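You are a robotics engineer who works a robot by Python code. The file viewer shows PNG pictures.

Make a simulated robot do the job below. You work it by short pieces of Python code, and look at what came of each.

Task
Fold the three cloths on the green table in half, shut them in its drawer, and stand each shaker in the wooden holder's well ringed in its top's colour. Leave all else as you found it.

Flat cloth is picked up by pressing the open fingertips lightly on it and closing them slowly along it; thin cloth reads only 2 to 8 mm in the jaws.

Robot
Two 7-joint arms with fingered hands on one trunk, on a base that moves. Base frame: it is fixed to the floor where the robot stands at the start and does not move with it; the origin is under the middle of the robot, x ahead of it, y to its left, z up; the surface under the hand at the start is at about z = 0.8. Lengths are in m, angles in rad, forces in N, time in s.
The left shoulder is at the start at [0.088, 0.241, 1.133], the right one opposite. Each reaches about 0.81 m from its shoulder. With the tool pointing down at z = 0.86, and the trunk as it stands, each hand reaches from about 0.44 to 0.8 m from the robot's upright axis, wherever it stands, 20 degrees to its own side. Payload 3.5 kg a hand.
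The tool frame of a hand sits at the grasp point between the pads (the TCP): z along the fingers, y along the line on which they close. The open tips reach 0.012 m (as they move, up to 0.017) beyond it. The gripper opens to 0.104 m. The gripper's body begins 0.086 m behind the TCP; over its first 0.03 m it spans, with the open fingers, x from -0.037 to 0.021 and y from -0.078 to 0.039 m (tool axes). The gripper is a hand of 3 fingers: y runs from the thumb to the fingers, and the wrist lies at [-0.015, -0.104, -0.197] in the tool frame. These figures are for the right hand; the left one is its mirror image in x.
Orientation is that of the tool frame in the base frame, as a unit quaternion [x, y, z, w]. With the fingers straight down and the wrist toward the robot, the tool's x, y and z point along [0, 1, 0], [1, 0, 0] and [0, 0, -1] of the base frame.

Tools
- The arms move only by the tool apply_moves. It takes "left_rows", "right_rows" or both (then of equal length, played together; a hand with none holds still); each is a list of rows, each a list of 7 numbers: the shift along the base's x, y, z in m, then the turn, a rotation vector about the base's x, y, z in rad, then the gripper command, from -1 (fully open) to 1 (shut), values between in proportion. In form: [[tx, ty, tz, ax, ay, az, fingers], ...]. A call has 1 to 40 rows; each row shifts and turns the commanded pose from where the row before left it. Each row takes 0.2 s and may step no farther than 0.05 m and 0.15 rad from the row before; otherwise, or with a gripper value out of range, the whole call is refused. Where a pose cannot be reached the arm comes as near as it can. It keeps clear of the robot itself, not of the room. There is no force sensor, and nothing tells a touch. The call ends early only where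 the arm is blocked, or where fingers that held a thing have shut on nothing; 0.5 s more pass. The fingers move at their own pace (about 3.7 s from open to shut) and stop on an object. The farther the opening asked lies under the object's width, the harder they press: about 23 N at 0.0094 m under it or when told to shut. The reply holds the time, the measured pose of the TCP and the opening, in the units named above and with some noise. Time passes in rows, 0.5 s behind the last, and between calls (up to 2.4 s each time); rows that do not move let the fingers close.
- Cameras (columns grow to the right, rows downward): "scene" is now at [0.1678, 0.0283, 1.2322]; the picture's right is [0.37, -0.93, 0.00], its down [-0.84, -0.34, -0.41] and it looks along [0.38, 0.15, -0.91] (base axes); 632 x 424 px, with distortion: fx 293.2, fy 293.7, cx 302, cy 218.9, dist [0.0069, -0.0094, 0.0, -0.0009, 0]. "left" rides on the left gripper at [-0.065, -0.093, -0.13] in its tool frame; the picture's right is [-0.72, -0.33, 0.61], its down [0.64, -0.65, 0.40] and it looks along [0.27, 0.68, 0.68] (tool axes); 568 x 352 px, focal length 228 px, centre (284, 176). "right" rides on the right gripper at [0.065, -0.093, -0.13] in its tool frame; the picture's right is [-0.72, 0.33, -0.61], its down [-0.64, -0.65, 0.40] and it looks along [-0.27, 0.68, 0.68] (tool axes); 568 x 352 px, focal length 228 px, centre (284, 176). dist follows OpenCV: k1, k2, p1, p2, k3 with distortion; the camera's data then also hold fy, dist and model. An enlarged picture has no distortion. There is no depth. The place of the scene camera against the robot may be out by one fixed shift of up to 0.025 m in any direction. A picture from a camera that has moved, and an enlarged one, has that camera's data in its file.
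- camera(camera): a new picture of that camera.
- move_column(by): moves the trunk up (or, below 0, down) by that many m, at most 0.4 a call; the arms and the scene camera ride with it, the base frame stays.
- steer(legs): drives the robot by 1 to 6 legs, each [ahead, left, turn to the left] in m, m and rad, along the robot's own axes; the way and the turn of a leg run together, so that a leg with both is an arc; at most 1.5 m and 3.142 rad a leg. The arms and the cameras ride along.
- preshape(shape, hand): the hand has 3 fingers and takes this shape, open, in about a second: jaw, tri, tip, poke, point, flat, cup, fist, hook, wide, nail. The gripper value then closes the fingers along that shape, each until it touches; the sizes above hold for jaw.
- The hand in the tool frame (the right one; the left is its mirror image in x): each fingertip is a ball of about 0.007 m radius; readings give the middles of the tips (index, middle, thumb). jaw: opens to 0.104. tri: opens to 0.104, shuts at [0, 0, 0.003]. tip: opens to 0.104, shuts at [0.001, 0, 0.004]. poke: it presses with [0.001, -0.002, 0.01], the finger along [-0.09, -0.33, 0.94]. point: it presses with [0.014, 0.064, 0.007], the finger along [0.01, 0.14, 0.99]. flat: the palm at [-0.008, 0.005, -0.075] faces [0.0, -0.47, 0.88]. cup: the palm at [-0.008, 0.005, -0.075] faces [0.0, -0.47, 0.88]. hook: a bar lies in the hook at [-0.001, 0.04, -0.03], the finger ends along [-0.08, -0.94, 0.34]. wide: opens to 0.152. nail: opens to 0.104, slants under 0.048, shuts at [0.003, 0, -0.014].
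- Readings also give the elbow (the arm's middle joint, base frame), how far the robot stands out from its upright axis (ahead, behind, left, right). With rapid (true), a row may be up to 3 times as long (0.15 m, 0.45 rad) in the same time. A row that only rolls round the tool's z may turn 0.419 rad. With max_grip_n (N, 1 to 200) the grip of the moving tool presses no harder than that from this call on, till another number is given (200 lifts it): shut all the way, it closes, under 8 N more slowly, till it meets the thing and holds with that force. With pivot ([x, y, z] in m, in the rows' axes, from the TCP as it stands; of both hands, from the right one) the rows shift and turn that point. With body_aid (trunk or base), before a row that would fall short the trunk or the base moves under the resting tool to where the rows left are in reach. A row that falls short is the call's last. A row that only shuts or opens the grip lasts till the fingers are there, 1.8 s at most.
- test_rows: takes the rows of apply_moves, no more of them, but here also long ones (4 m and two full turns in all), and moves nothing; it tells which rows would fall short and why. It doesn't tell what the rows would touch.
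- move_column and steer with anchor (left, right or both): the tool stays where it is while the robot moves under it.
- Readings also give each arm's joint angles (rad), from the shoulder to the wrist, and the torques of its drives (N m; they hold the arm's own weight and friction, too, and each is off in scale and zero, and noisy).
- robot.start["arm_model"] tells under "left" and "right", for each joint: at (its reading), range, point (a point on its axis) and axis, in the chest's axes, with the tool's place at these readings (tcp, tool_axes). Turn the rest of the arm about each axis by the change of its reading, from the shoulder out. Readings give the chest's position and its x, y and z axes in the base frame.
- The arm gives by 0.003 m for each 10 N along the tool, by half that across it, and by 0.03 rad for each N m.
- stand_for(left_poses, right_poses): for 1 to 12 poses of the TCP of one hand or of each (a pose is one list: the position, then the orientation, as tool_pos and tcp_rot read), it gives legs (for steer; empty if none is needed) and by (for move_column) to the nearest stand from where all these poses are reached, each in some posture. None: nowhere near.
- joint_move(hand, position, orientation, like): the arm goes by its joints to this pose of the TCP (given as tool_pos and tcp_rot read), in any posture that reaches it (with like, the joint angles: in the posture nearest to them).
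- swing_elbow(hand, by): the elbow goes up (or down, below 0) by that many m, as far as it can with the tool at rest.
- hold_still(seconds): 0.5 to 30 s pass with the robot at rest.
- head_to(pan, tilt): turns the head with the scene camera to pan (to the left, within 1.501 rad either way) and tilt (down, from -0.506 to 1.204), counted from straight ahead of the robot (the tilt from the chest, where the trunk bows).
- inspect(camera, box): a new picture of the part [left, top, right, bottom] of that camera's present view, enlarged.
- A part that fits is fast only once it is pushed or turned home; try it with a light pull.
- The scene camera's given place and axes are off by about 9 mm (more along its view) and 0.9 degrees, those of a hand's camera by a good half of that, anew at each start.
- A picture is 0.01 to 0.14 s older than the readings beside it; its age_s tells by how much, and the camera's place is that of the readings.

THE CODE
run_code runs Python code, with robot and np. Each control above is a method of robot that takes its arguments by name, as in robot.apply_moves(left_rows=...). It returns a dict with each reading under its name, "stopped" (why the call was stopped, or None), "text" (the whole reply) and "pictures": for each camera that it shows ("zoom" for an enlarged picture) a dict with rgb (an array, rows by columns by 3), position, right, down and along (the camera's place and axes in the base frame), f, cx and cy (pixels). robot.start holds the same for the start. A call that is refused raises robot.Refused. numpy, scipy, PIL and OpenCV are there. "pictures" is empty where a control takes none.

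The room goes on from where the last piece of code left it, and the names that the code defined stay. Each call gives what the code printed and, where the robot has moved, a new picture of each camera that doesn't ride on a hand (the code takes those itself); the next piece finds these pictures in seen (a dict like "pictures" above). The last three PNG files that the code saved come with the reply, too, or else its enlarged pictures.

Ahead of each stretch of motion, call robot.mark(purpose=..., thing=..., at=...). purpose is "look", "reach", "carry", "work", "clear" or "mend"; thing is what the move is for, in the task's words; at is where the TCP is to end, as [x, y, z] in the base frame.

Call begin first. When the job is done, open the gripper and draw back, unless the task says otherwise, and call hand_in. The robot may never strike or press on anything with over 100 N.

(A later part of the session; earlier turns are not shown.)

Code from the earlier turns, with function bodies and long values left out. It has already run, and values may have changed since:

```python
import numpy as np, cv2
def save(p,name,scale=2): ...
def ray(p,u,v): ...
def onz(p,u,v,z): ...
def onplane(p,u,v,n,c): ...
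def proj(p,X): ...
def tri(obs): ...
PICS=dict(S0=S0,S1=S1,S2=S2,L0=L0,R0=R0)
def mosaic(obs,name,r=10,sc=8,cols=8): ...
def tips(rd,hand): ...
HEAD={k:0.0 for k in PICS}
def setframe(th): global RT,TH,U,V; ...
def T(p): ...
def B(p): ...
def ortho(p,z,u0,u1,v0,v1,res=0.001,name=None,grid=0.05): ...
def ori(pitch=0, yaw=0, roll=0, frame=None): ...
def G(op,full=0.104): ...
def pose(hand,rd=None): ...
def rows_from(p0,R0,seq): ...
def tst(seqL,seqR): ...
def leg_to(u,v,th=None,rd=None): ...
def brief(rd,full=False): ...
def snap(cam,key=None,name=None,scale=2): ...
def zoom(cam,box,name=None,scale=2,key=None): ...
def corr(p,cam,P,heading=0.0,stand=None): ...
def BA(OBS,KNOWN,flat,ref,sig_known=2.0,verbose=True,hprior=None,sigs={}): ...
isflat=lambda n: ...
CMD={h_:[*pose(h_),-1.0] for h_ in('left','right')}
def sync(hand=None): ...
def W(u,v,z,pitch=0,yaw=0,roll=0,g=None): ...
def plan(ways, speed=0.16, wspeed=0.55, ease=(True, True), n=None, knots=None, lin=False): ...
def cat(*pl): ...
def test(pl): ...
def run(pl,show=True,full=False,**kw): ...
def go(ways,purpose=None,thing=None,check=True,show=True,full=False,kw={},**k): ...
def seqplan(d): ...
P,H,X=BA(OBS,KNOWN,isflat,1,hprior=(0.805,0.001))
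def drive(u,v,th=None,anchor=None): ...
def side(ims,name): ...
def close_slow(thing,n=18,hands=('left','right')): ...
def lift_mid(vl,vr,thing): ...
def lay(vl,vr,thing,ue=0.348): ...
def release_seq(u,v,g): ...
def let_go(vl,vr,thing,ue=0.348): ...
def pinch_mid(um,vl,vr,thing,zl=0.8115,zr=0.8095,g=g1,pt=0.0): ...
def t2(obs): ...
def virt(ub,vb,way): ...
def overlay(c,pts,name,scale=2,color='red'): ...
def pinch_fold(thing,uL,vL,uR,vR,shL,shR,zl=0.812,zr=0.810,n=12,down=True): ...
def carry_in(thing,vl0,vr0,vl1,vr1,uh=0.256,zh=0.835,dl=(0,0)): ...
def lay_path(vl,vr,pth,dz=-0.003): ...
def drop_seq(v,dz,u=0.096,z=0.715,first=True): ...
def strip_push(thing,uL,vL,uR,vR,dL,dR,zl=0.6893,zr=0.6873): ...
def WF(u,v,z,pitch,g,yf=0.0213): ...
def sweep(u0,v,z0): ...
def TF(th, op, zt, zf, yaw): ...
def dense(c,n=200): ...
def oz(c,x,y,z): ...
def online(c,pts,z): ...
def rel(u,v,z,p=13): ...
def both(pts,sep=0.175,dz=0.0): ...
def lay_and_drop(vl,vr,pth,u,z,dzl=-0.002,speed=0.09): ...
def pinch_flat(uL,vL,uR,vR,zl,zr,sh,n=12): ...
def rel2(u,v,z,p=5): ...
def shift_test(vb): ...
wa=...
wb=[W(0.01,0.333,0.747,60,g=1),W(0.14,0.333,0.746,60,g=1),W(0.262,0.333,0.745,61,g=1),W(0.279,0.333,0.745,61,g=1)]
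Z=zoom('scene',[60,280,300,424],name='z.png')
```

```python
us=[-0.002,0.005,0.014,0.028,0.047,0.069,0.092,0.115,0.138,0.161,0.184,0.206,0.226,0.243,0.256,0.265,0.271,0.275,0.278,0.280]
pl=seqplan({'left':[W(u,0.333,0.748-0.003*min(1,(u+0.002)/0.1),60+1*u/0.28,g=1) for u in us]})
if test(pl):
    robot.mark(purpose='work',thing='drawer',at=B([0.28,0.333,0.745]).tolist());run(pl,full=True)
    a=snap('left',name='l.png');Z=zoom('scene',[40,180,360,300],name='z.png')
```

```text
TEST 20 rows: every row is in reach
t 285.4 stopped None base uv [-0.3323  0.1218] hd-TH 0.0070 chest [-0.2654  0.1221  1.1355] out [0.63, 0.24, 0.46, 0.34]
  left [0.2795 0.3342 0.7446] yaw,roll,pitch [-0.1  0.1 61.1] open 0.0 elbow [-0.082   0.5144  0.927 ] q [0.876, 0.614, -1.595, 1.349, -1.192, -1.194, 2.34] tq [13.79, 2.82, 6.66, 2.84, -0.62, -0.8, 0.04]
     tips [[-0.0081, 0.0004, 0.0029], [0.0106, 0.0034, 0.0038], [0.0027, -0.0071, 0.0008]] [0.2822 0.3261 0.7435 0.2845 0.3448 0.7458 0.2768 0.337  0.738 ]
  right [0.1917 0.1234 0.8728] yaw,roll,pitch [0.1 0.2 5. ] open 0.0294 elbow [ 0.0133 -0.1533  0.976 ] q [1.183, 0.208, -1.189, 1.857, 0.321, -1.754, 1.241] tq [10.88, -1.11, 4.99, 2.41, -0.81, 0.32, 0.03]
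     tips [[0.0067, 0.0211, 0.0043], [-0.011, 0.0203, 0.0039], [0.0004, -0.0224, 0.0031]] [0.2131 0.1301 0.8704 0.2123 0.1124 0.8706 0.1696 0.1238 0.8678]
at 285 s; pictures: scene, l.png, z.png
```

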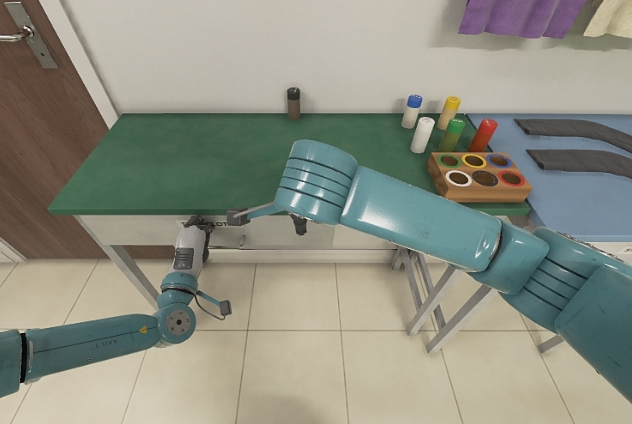

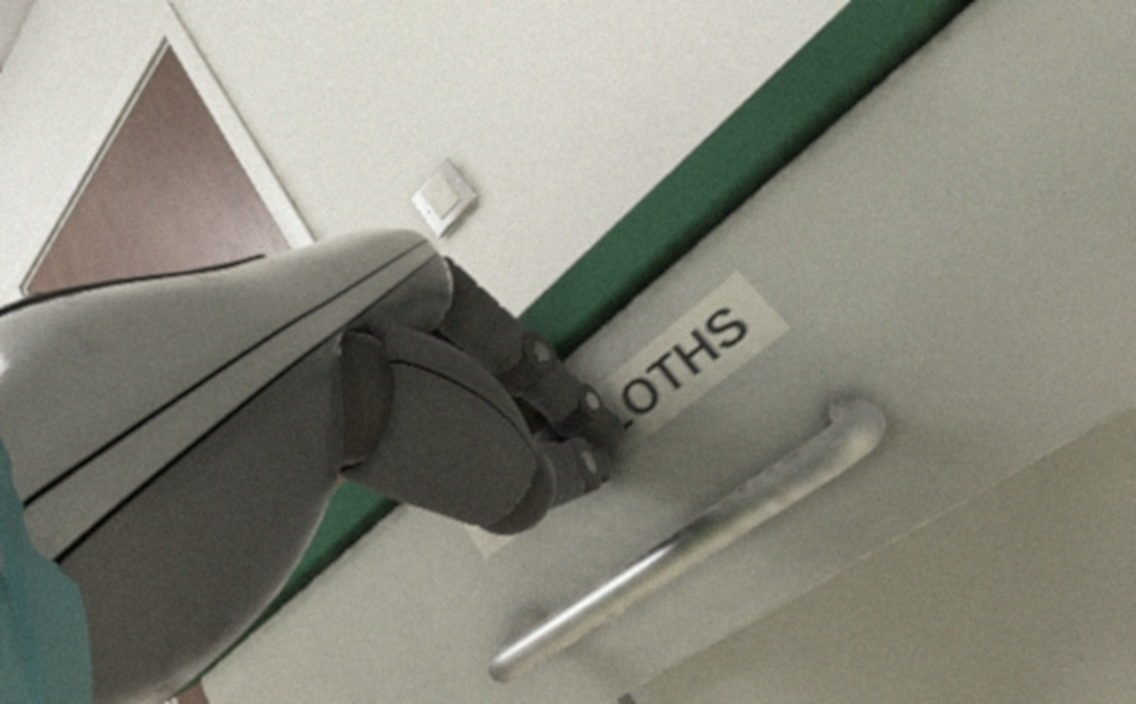

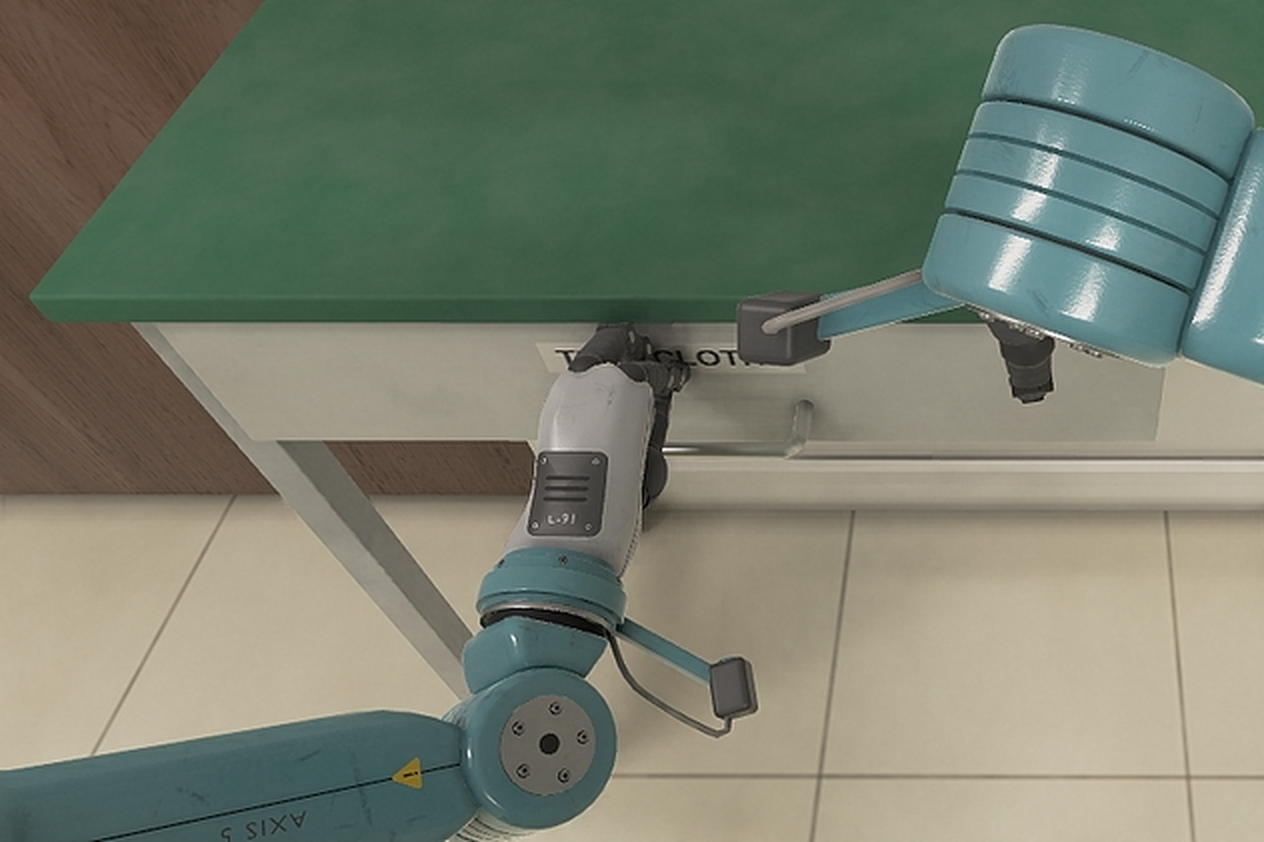

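```python
print('before',oz(Z,1000,440,0.667),oz(Z,350,440,0.667),'bar',oz(Z,730,451,0.700),oz(a,660,560,0.700))
pl=seqplan({'left':[W(u,0.333,0.745,61,g=1) for u in (0.282,0.284,0.2845)]});run(pl,full=True)
a2=snap('left',name='l.png');Z2=zoom('scene',[40,180,360,300],name='z.png')
A_=Z['rgb'].astype(float).mean(2);B_=Z2['rgb'].astype(float).mean(2)
for x in (180,500):
    for im in (A_,B_):
        prof=im[212:230,x-20:x+20].mean(1);d=np.diff(prof);k=np.argmax(abs(d));w_=abs(d[k-1:k+2]);print(x,212+0.5+(w_*np.arange(k-1,k+2)).sum()/w_.sum())
```

```text
before [0.2892 0.1468 0.667 ] [0.287  0.5523 0.667 ] bar [0.2558 0.3028 0.7   ] [0.2588 0.327  0.7   ]
t 286.2 stopped None base uv [-0.3323  0.1218] hd-TH 0.0070 chest [-0.266   0.1222  1.1355] out [0.63, 0.24, 0.46, 0.34]
  left [0.281  0.334  0.7452] yaw,roll,pitch [-0.1  0.1 61.1] open 0.0 elbow [-0.0816  0.5135  0.927 ] q [0.878, 0.611, -1.592, 1.344, -1.19, -1.189, 2.34] tq [16.6, 2.0, 8.22, 1.64, -0.37, -0.32, 0.02]
     tips [[-0.0067, -0.0012, 0.0025], [0.0105, 0.0008, 0.003], [0.003, -0.0065, 0.0018]] [0.2826 0.3273 0.7429 0.2841 0.3444 0.7445 0.2795 0.337  0.7386]
  right [0.1911 0.1235 0.873 ] yaw,roll,pitch [0.1 0.1 5.1] open 0.0294 elbow [ 0.0133 -0.1533  0.976 ] q [1.183, 0.208, -1.19, 1.857, 0.321, -1.752, 1.241] tq [10.85, -0.92, 5.0, 2.68, -0.78, 0.3, 0.05]
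     tips [[0.0067, 0.0211, 0.0043], [-0.011, 0.0203, 0.0039], [0.0004, -0.0224, 0.0031]] [0.2125 0.1302 0.8706 0.2117 0.1125 0.8709 0.1691 0.1239 0.8679]
180 219.58169493931436
180 219.56863230921704
500 227.32941498086387
500 227.5190657769304
at 286 s; pictures: scene, l.png, z.png
```

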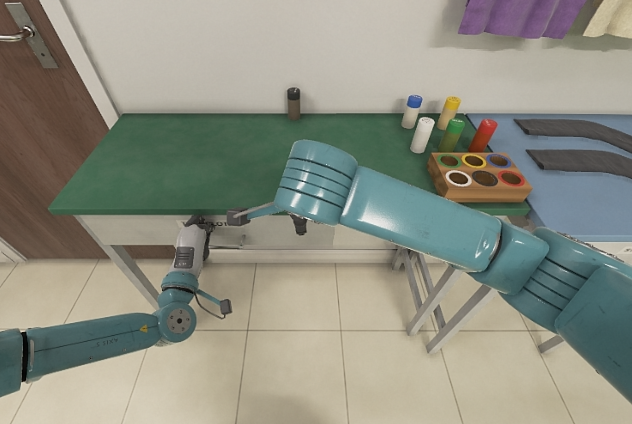

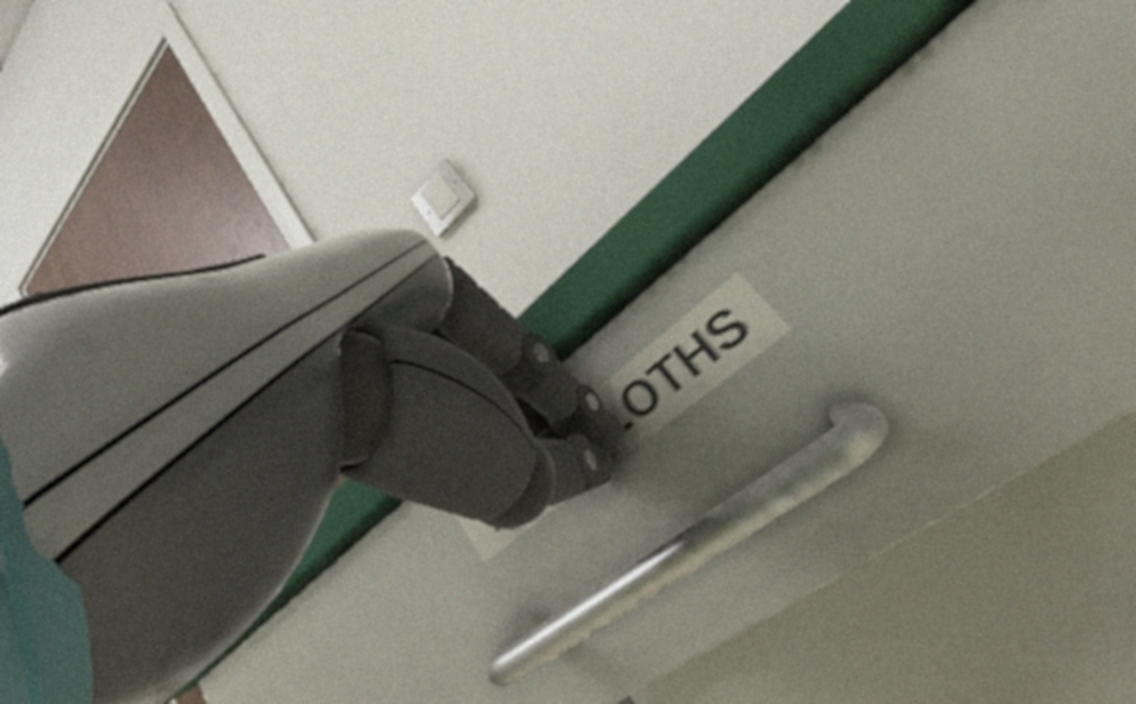

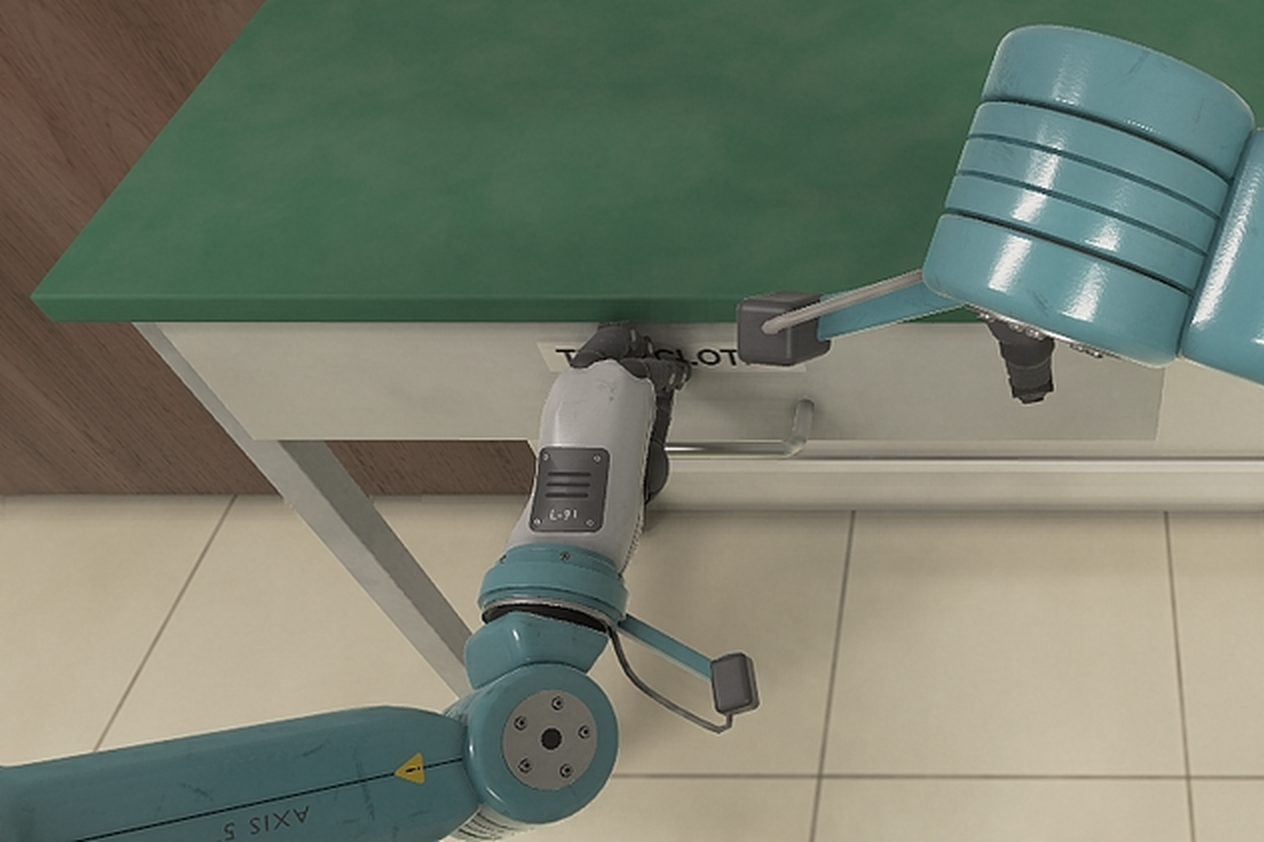

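```python
H1=zoom('scene',[420,135,545,215],name='h1.png',key='H1')
K1=zoom('scene',[390,82,510,162],name='k1.png',key='K1')
P1=zoom('scene',[260,78,335,128],name='p1.png',key='P1')
print([ (k,T(PICS[k]['position']).round(3)) for k in PICS if 'position' in PICS[k] and PICS[k]['position'][2]>1.15])
```

```text
[('S0', array([0.147, 0.086, 1.232])), ('S1', array([ 0.187, -0.004,  1.259])), ('S2', array([0.076, 0.141, 1.264])), ('S3', array([ 0.024, -0.013,  1.259])), ('S4', array([ 0.023, -0.013,  1.259])), ('Sz5', array([ 0.023, -0.013,  1.259])), ('S5', array([ 0.023, -0.013,  1.259])), ('S6', array([0.024, 0.256, 1.258])), ('Sh6', array([0.024, 0.256, 1.258])), ('S7', array([0.022, 0.531, 1.258])), ('Sh7', array([0.023, 0.531, 1.258])), ('S8', array([-0.134,  0.516,  1.258])), ('H1', array([-0.133,  0.123,  1.257])), ('K1', array([-0.133,  0.123,  1.257])), ('P1', array([-0.133,  0.123,  1.257]))]
at 286 s; pictures: h1.png, k1.png, p1.png
```

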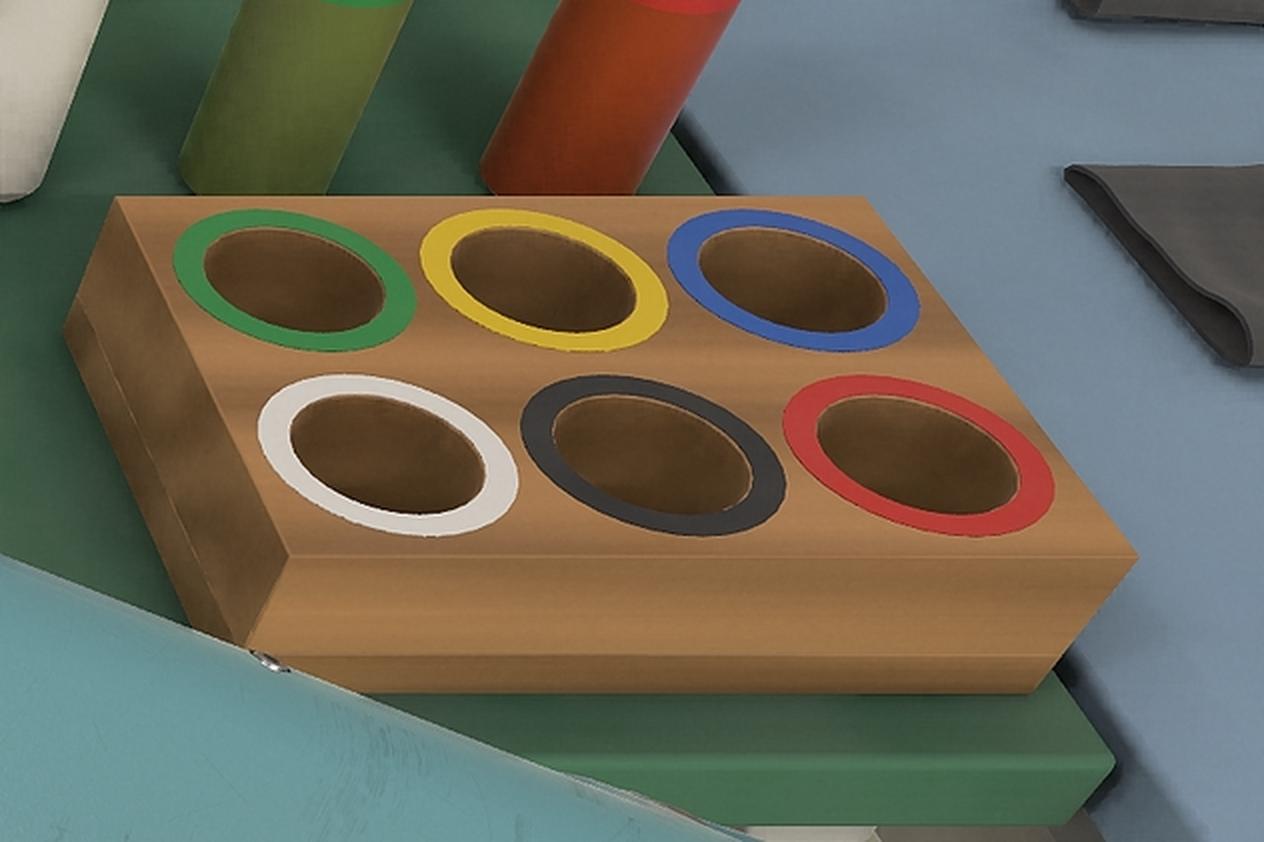

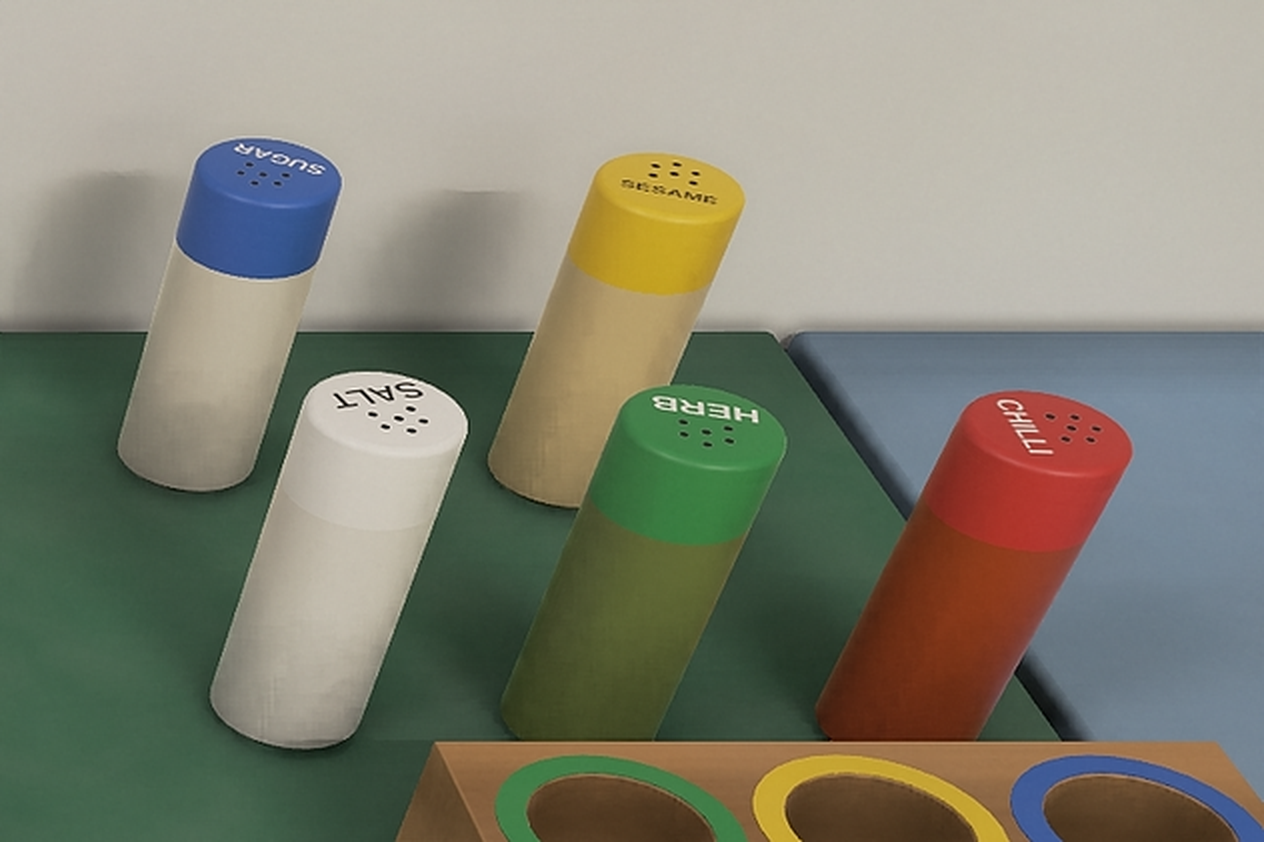

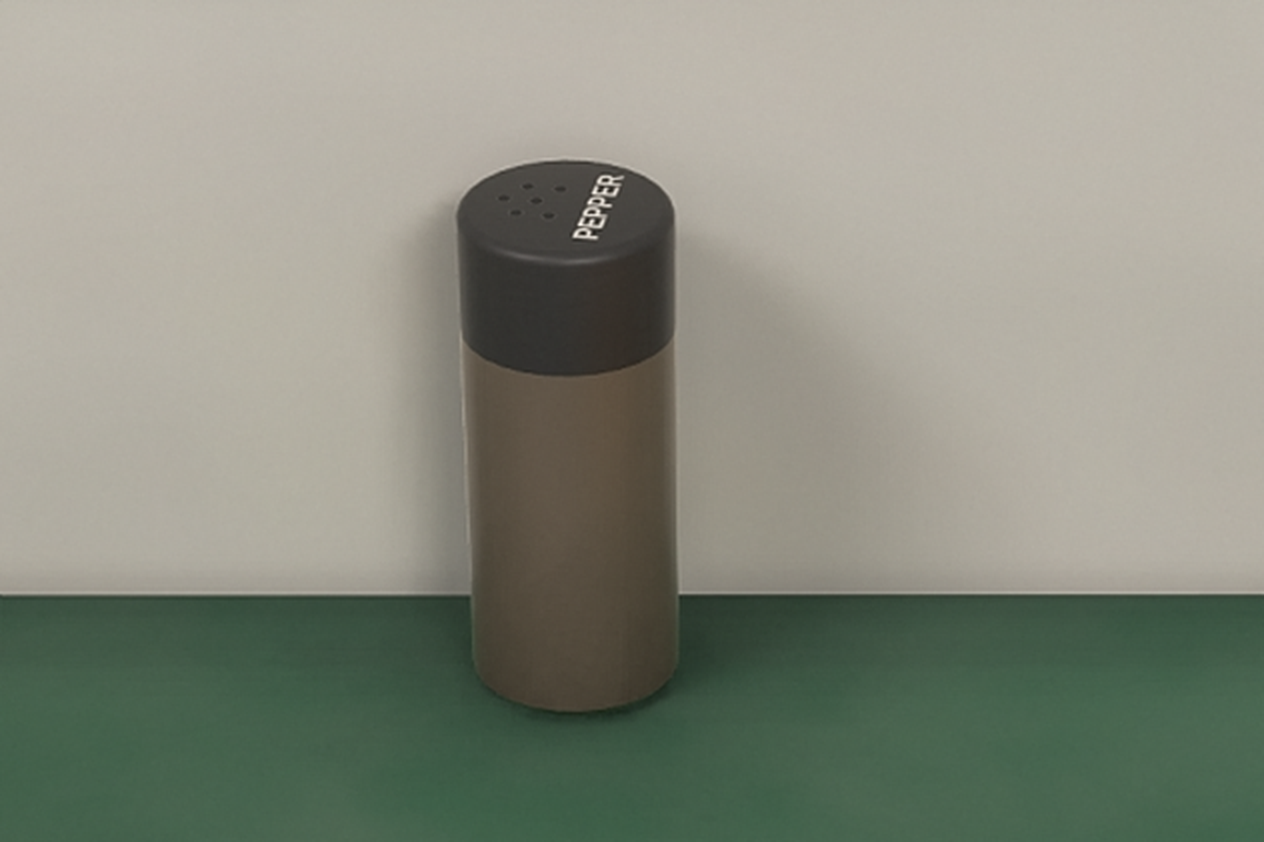

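```python
Z5=corr(PICS['Sz5'],'scene',P,HEAD['Sz5']);save(PICS['Sz5'],'z5.png',2)
print(list(PICS.keys())); print(P)
S=snap('scene',name='s.png');TW=zoom('scene',[430,0,632,130],name='tw.png')
```

```text
['S0', 'S1', 'S2', 'L0', 'R0', 'S3', 'L3', 'R3', 'S4', 'L4', 'R4', 'Sz5', 'R5', 'S5', 'S6', 'L6', 'R6', 'Sh6', 'Lh6', 'S7', 'L7', 'R7', 'Sh7', 'S8', 'R8', 'L8', 'H1', 'K1', 'P1']
{'scene': array([ 0.007 , -0.0015, -0.0001,  0.0019,  0.0044,  0.0023]), 'left': array([-0.0058, -0.0081, -0.0107, -0.0014,  0.0006,  0.0023]), 'right': array([-0.0022,  0.0009,  0.0083,  0.0013, -0.0025,  0.0076]), 'shift': array([-0.0098,  0.0015, -0.0035])}
at 286 s; pictures: z5.png, s.png, tw.png
```

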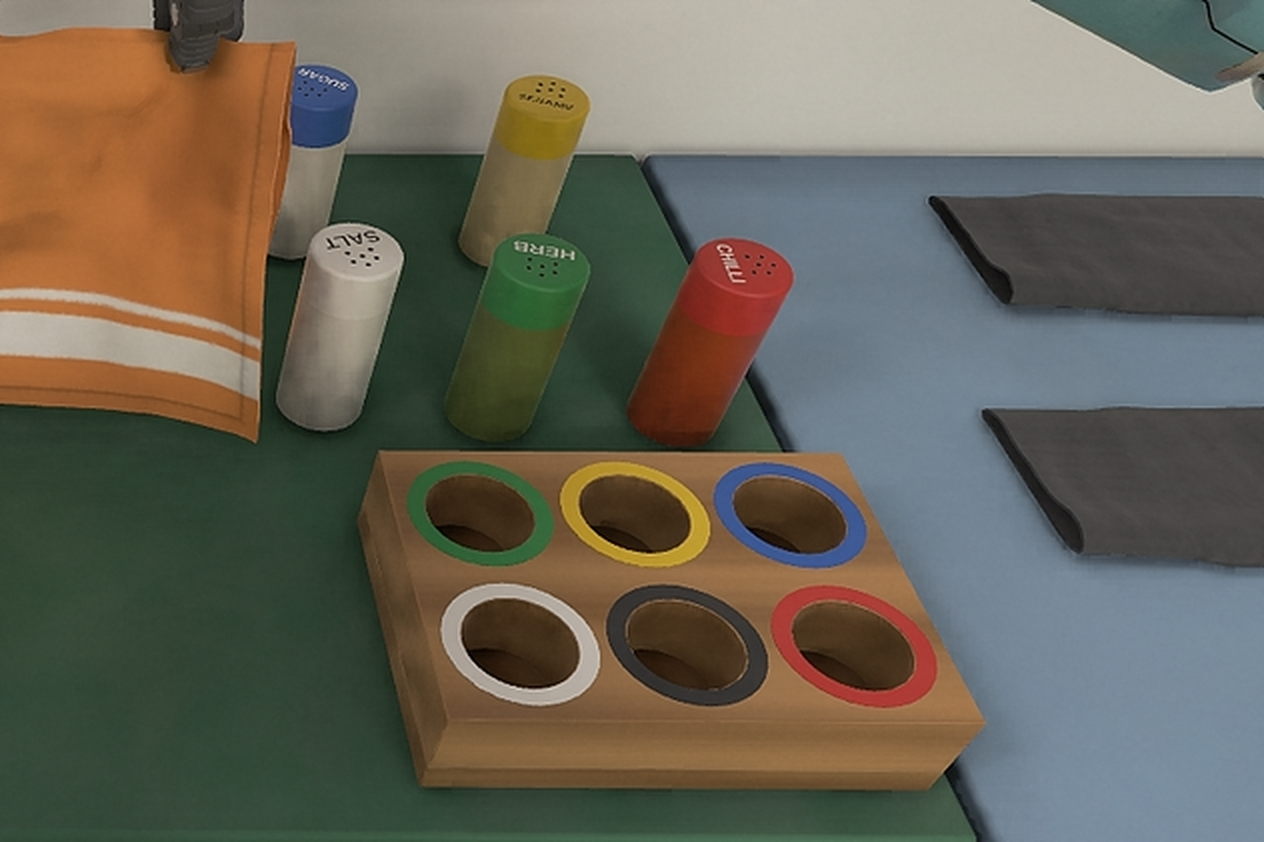

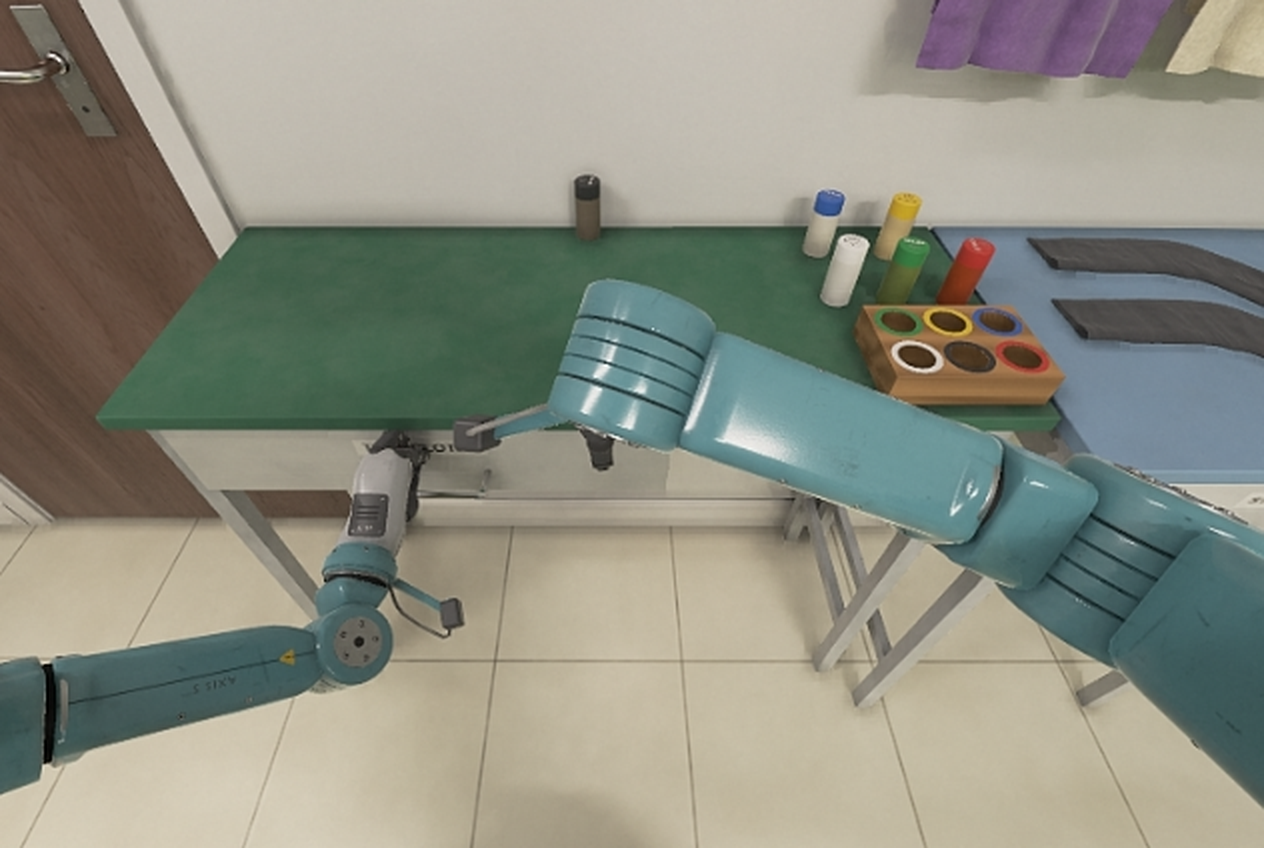

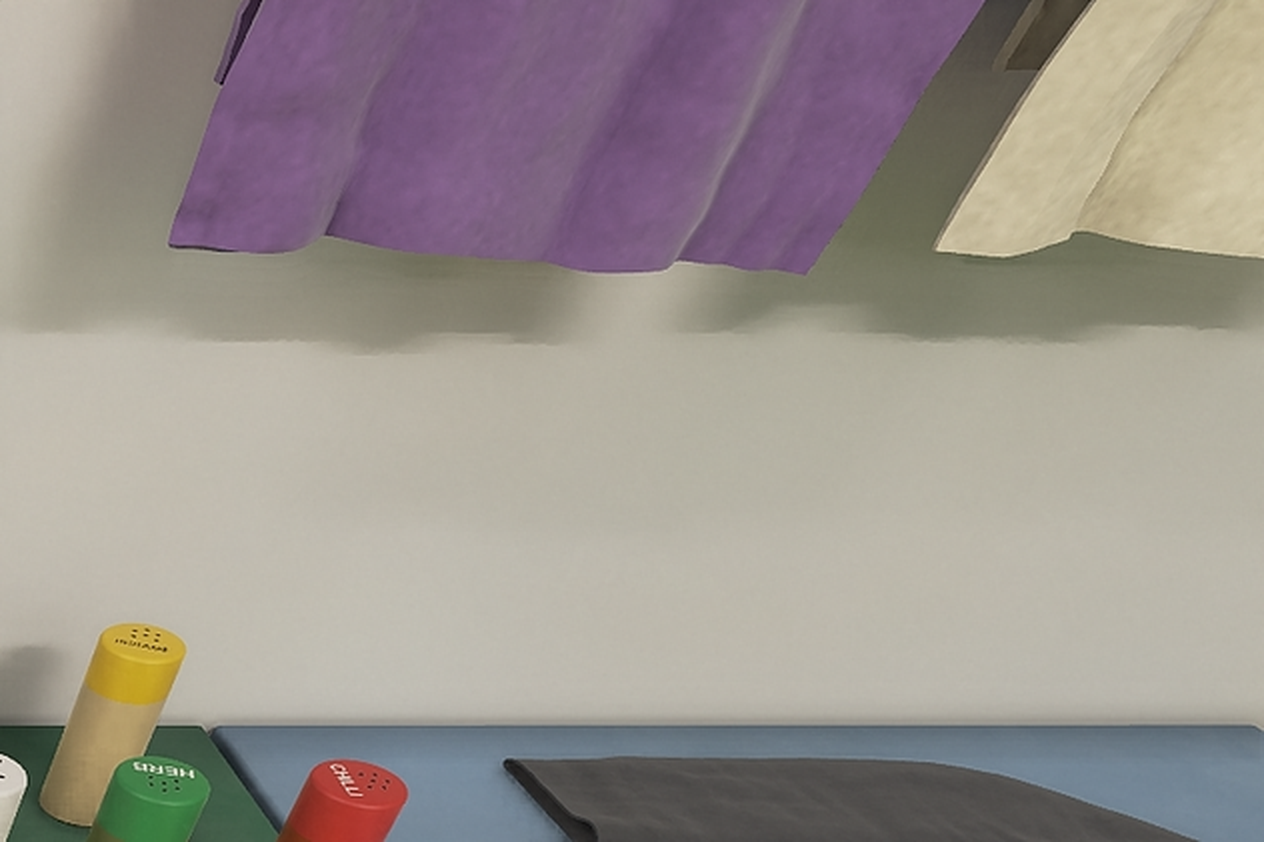

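```python
hc={'TL':((116,197),(379,451)),'TR':((865,197),(840,453)),'BR':((1139,557),(987,723)),'BL':((288,555),(446,719)),'bR':((1032,693),(928,790))}
for k,(p1,p2) in hc.items(): print(k,t2([(H1,*p1),(Z5,*p2)]))
sh={'blue':((262,174),(311,89)),'yellow':((675,173),(549,89)),'white':((398,418),(363,256)),'green':((707,431),(542,266)),'red':((1074,428),(759,265))}
for k,(p1,p2) in sh.items(): print(k,t2([(K1,*p1),(Z5,*p2)]))
def on_u(c,x,y,u):
    o,d=ray(c,x/2-0.25,y/2-0.25);o_=T(o);d_=T(o+d)-o_;return (o_+d_*(u-o_[0])/d_[0]).round(4)
for u in (0.57,0.60,0.63): print(on_u(TW,170,246,u))
save(PICS['S6'],'s6.png',2)
```

```text
TL (array([ 0.4285, -0.1766,  0.8404]), [0.0004, 0.0004])
TR (array([ 0.4274, -0.3485,  0.8421]), [0.0, 0.0])
BR (array([ 0.3056, -0.3498,  0.8408]), [0.0004, 0.0004])
BL (array([ 0.3047, -0.1758,  0.8413]), [0.0003, 0.0003])
bR (array([ 0.305 , -0.3492,  0.8022]), [0.0003, 0.0003])
blue (array([ 0.6065, -0.17  ,  0.884 ]), [0.0005, 0.0005])
yellow (array([ 0.6038, -0.2714,  0.8861]), [0.0002, 0.0002])
white (array([ 0.4921, -0.1726,  0.8828]), [0.0007, 0.0007])
green (array([ 0.4837, -0.2385,  0.8849]), [0.0004, 0.0004])
red (array([ 0.4839, -0.32  ,  0.8858]), [0.0003, 0.0003])
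[ 0.57   -0.2072  1.0448]
[ 0.6    -0.221   1.0363]
[ 0.63   -0.2348  1.0277]
at 286 s; pictures: s6.png
```

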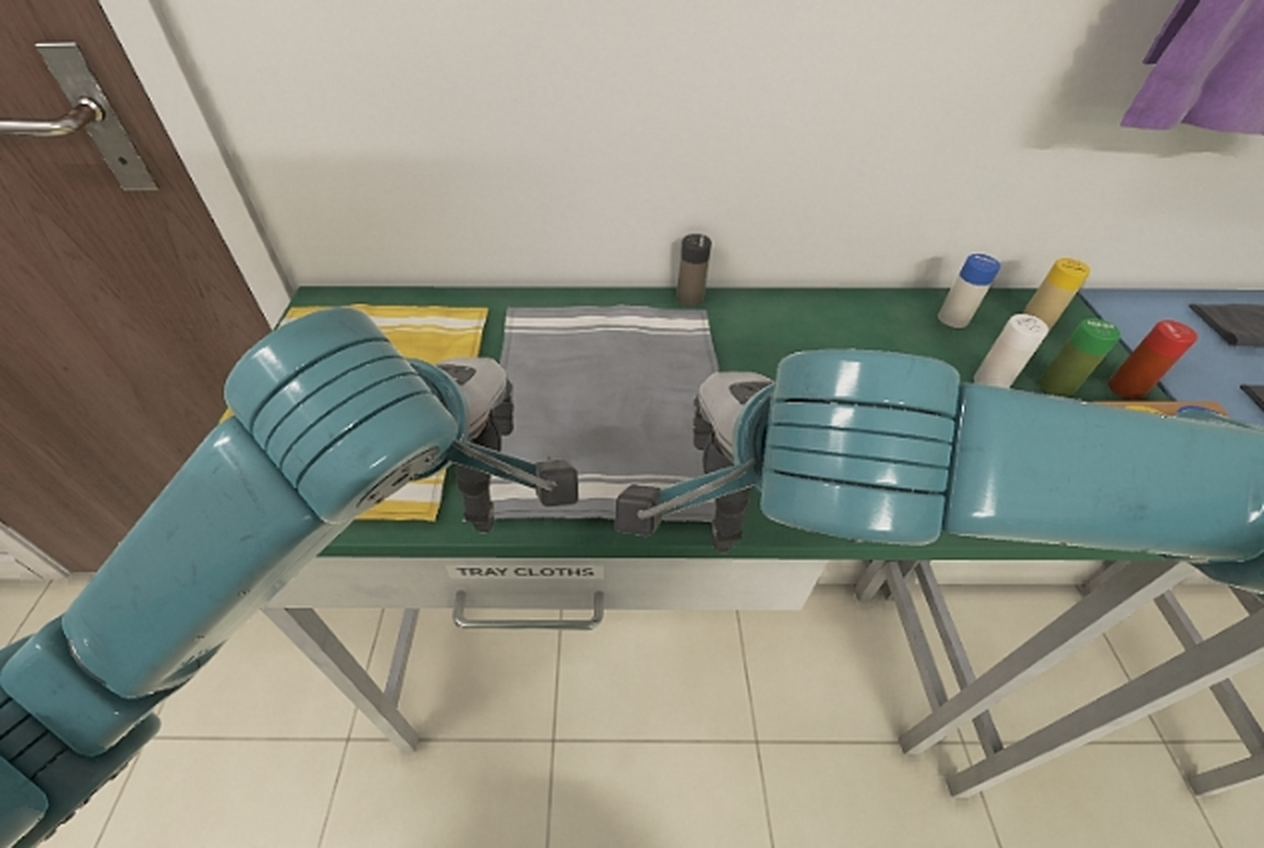

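```python
S6=corr(PICS['S6'],'scene',P,HEAD['S6'])
print('towel corner',t2([(TW,170,246),(S6,1121,125)]),t2([(TW,328,235),(S6,1182,122)]),t2([(TW,215,83),(S6,1143,62)]))
print('pepper top',t2([(P1,567,210),(S6,696,241)]))
from scipy.optimize import least_squares
def fitcirc(c,pts,z):
    X=np.array([oz(c,x,y,z)[:2] for x,y in pts]);m=X.mean(0)
    r=least_squares(lambda p:np.linalg.norm(X-p[:2],axis=1)-p[2],[*m,0.02]);return r.x.round(4),np.abs(r.fun).max().round(4)
ZH=0.841;ZS=0.885
def ringfit(c,ctr,z,r0,r1,n=72):
    # strongest radial edge between r0 and r1 round ctr on plane z
    from scipy.ndimage import map_coordinates
    ctr=np.array(ctr,float)
    for it in range(3):
        an=np.linspace(0,2*np.pi,n,endpoint=False);rs=np.arange(r0,r1,0.0002);E=[]
        for a_ in an:
            pts=np.c_[ctr[0]+rs*np.cos(a_),ctr[1]+rs*np.sin(a_),np.full(len(rs),z)]
            px=proj(c,B(pts));H_,W_=c['rgb'].shape[:2]
            if px[:,0].min()<1 or px[:,1].min()<1 or px[:,0].max()>W_-2 or px[:,1].max()>H_-2: continue
            v=np.array([map_coordinates(c['rgb'][...,k].astype(float),[px[:,1],px[:,0]],order=1) for k in range(3)]).T
            g=np.linalg.norm(v[4:]-v[:-4],axis=1);k=np.argmax(g);E.append(pts[k+2,:2])
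        E=np.array(E)
        r=least_squares(lambda p:np.linalg.norm(E-p[:2],axis=1)-p[2],[*ctr,(r0+r1)/2],loss='cauchy',f_scale=0.0003);ctr=r.x[:2]
    return r.x.round(4),np.median(np.abs(r.fun)).round(5)
wells0={'green':(0.396,-0.207),'yellow':(0.396,-0.263),'blue':(0.396,-0.318),'white':(0.337,-0.207),'black':(0.337,-0.263),'red':(0.337,-0.318)}
for k,c0 in wells0.items(): print(k,ringfit(H1,c0,ZH,0.016,0.0235),ringfit(Z5,c0,ZH,0.016,0.0235),ringfit(H1,c0,ZH,0.0235,0.029)[0])
I=ortho(H1,ZH,0.29,0.45,-0.37,-0.16,res=0.0002,name='o.png',grid=0.02)
I=ortho(K1,ZS,0.45,0.64,-0.35,-0.13,res=0.0002,name='o2.png',grid=0.02)
I=ortho(P1,ZS,0.60,0.70,0.09,0.19,res=0.0002,name='o3.png',grid=0.01)
```

```text
towel corner (array([ 0.5873, -0.2152,  1.0399]), [0.0, 0.0]) (array([ 0.5895, -0.2721,  1.0428]), [0.0, 0.0]) (array([ 0.6154, -0.2239,  1.0833]), [0.0003, 0.0003])
pepper top (array([0.657 , 0.1507, 0.8811]), [0.0001, 0.0001])
green (array([ 0.3971, -0.2067,  0.019 ]), np.float64(0.00015)) (array([ 0.3963, -0.2072,  0.019 ]), np.float64(0.0001)) [ 0.3974 -0.2069  0.0261]
yellow (array([ 0.3979, -0.2632,  0.0196]), np.float64(8e-05)) (array([ 0.3969, -0.2633,  0.0194]), np.float64(0.00019)) [ 0.398  -0.2632  0.026 ]
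blue (array([ 0.3977, -0.3188,  0.0191]), np.float64(0.00017)) (array([ 0.3967, -0.319 ,  0.019 ]), np.float64(0.00017)) [ 0.398  -0.319   0.0262]
white (array([ 0.3375, -0.2071,  0.0195]), np.float64(7e-05)) (array([ 0.3368, -0.2075,  0.0194]), np.float64(3e-05)) [ 0.3375 -0.2071  0.0261]
black (array([ 0.3377, -0.263 ,  0.0195]), np.float64(0.00011)) (array([ 0.337 , -0.2633,  0.0195]), np.float64(0.00026)) [ 0.3376 -0.263   0.0261]
red (array([ 0.3375, -0.3187,  0.019 ]), np.float64(0.0002)) (array([ 0.3368, -0.3189,  0.019 ]), np.float64(0.0001)) [ 0.3379 -0.319   0.0262]
at 286 s; pictures: o.png, o2.png, o3.png
```

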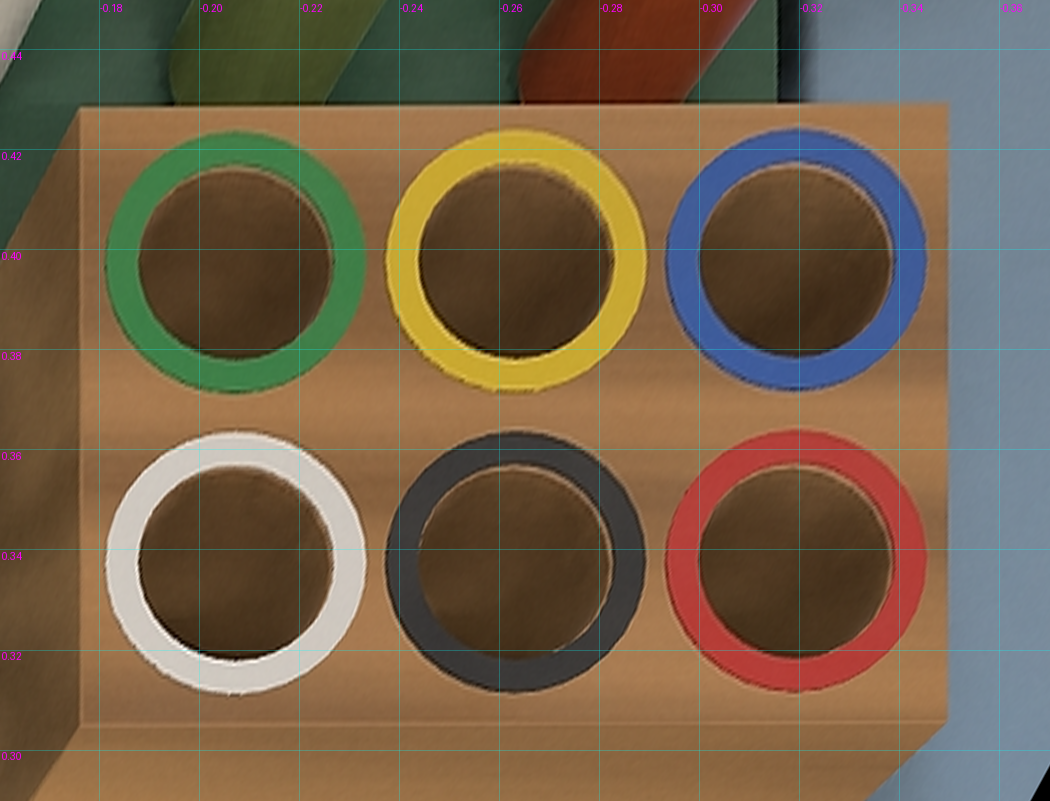

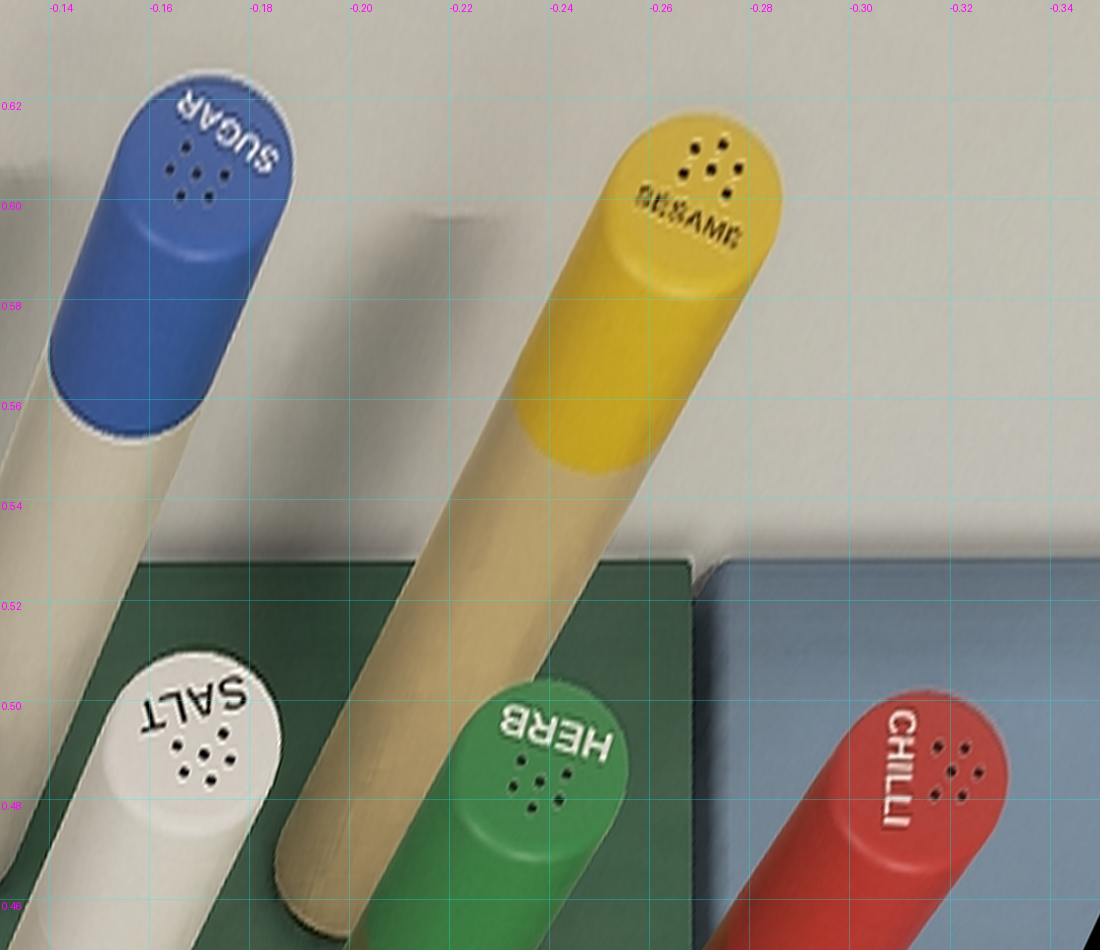

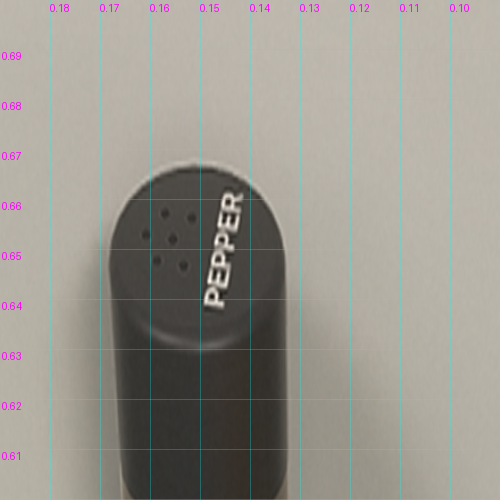

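```python
print('wall',oz(P1,200,595,0.80),oz(K1,100,332,0.80),'pepper foot',oz(P1,575,712,0.801))
WELL={'green':(0.3970,-0.2070),'yellow':(0.3974,-0.2632),'blue':(0.3974,-0.3189),'white':(0.3372,-0.2072),'black':(0.3374,-0.2631),'red':(0.3374,-0.3189)}
SH={'white':(0.4915,-0.1688),'green':(0.4855,-0.2380),'red':(0.4835,-0.3140),'blue':(0.6065,-0.1712),'yellow':(0.5990,-0.2688),'black':(0.6490,0.1505)}
def WS(u,v,z,yaw=0,roll=0,g=None,pitch=0): return W(u,v,z,pitch,yaw,roll,g)
def vtest(hand,ws,d,pre=[]):
    seq=list(pre)+[(B(T(p)+[d[0],d[1],0]),R_,g) for p,R_,g in ws]
    seq=[(p,R_,0.0 if g is None else g) for p,R_,g in seq]
    r=robot.test_rows(**{hand+'_rows':rows_from(CMD[hand][0],CMD[hand][1],seq)});print(hand,r['text'].split('\n')[0])
for ub,vb in [(-0.125,-0.03),(-0.11,-0.04),(-0.14,-0.03)]:
    d=(-0.3323-ub,0.1218-vb);print(ub,vb)
    vtest('left',[WS(ub+0.52,vb+0.19,0.92,-75,35),WS(0.60,0.15,0.91,-90,35),WS(0.648,0.15,0.866,-90,35),WS(0.62,0.14,0.92,-90,35),WS(0.42,-0.05,0.93,-90,35),WS(0.337,-0.2,0.93,-90,35),WS(0.337,-0.263,0.92,-90,35),WS(0.337,-0.263,0.877,-90,35),WS(0.31,-0.24,0.95,-90,35)],d,pre=[W(0.22,0.333,0.755,60),W(0.19,0.32,0.85,35,-35,15)])
    vtest('right',[WS(ub+0.45,vb-0.36,0.97,40),WS(0.483,-0.314,0.92,40),WS(0.483,-0.314,0.87,40),WS(0.337,-0.319,0.925,40),WS(0.337,-0.319,0.88,40),WS(0.34,-0.319,0.94,40),WS(0.55,-0.27,0.93,90,-35),WS(0.599,-0.269,0.867,90,-35),WS(0.397,-0.263,0.92,90,-35),WS(0.397,-0.263,0.877,90,-35),WS(0.4,-0.25,0.94,80,-25),WS(0.49,-0.169,0.87,40),WS(0.337,-0.207,0.88,45),WS(0.5,-0.2,0.94,30),WS(0.607,-0.171,0.92,15),WS(0.607,-0.171,0.87,15),WS(0.397,-0.319,0.88,45)],d)
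```

```text
wall [0.6821 0.2188 0.8   ] [ 0.684  -0.1666  0.8   ] pepper foot [0.6405 0.1506 0.801 ]
-0.125 -0.03
left left hand would fall short: row 5, 8, 9, 10, 11 (row 5: the arm is stretched; short by 0.016 m and 0.0 rad; the last pose is in reach with the trunk moved by -0.1 m; with body_aid the robot looks for a place from which the rows are in reach)
right every row is in reach
-0.11 -0.04
left left hand would fall short: row 8, 9, 10, 11 (row 8: the arm would meet the other arm; short by 0.167 m and 0.0 rad; the last pose is in reach with the trunk moved by -0.1 m; with body_aid the robot looks for a place from which the rows are in reach)
right every row is in reach
-0.14 -0.03
left left hand would fall short: row 5, 6, 8, 9, 10, 11 (row 5: the arm is stretched; short by 0.034 m and 0.0 rad; the last pose is in reach with the trunk moved by -0.05 m; with body_aid the robot looks for a place from which the rows are in reach)
right every row is in reach
at 286 s; pictures: scene
```

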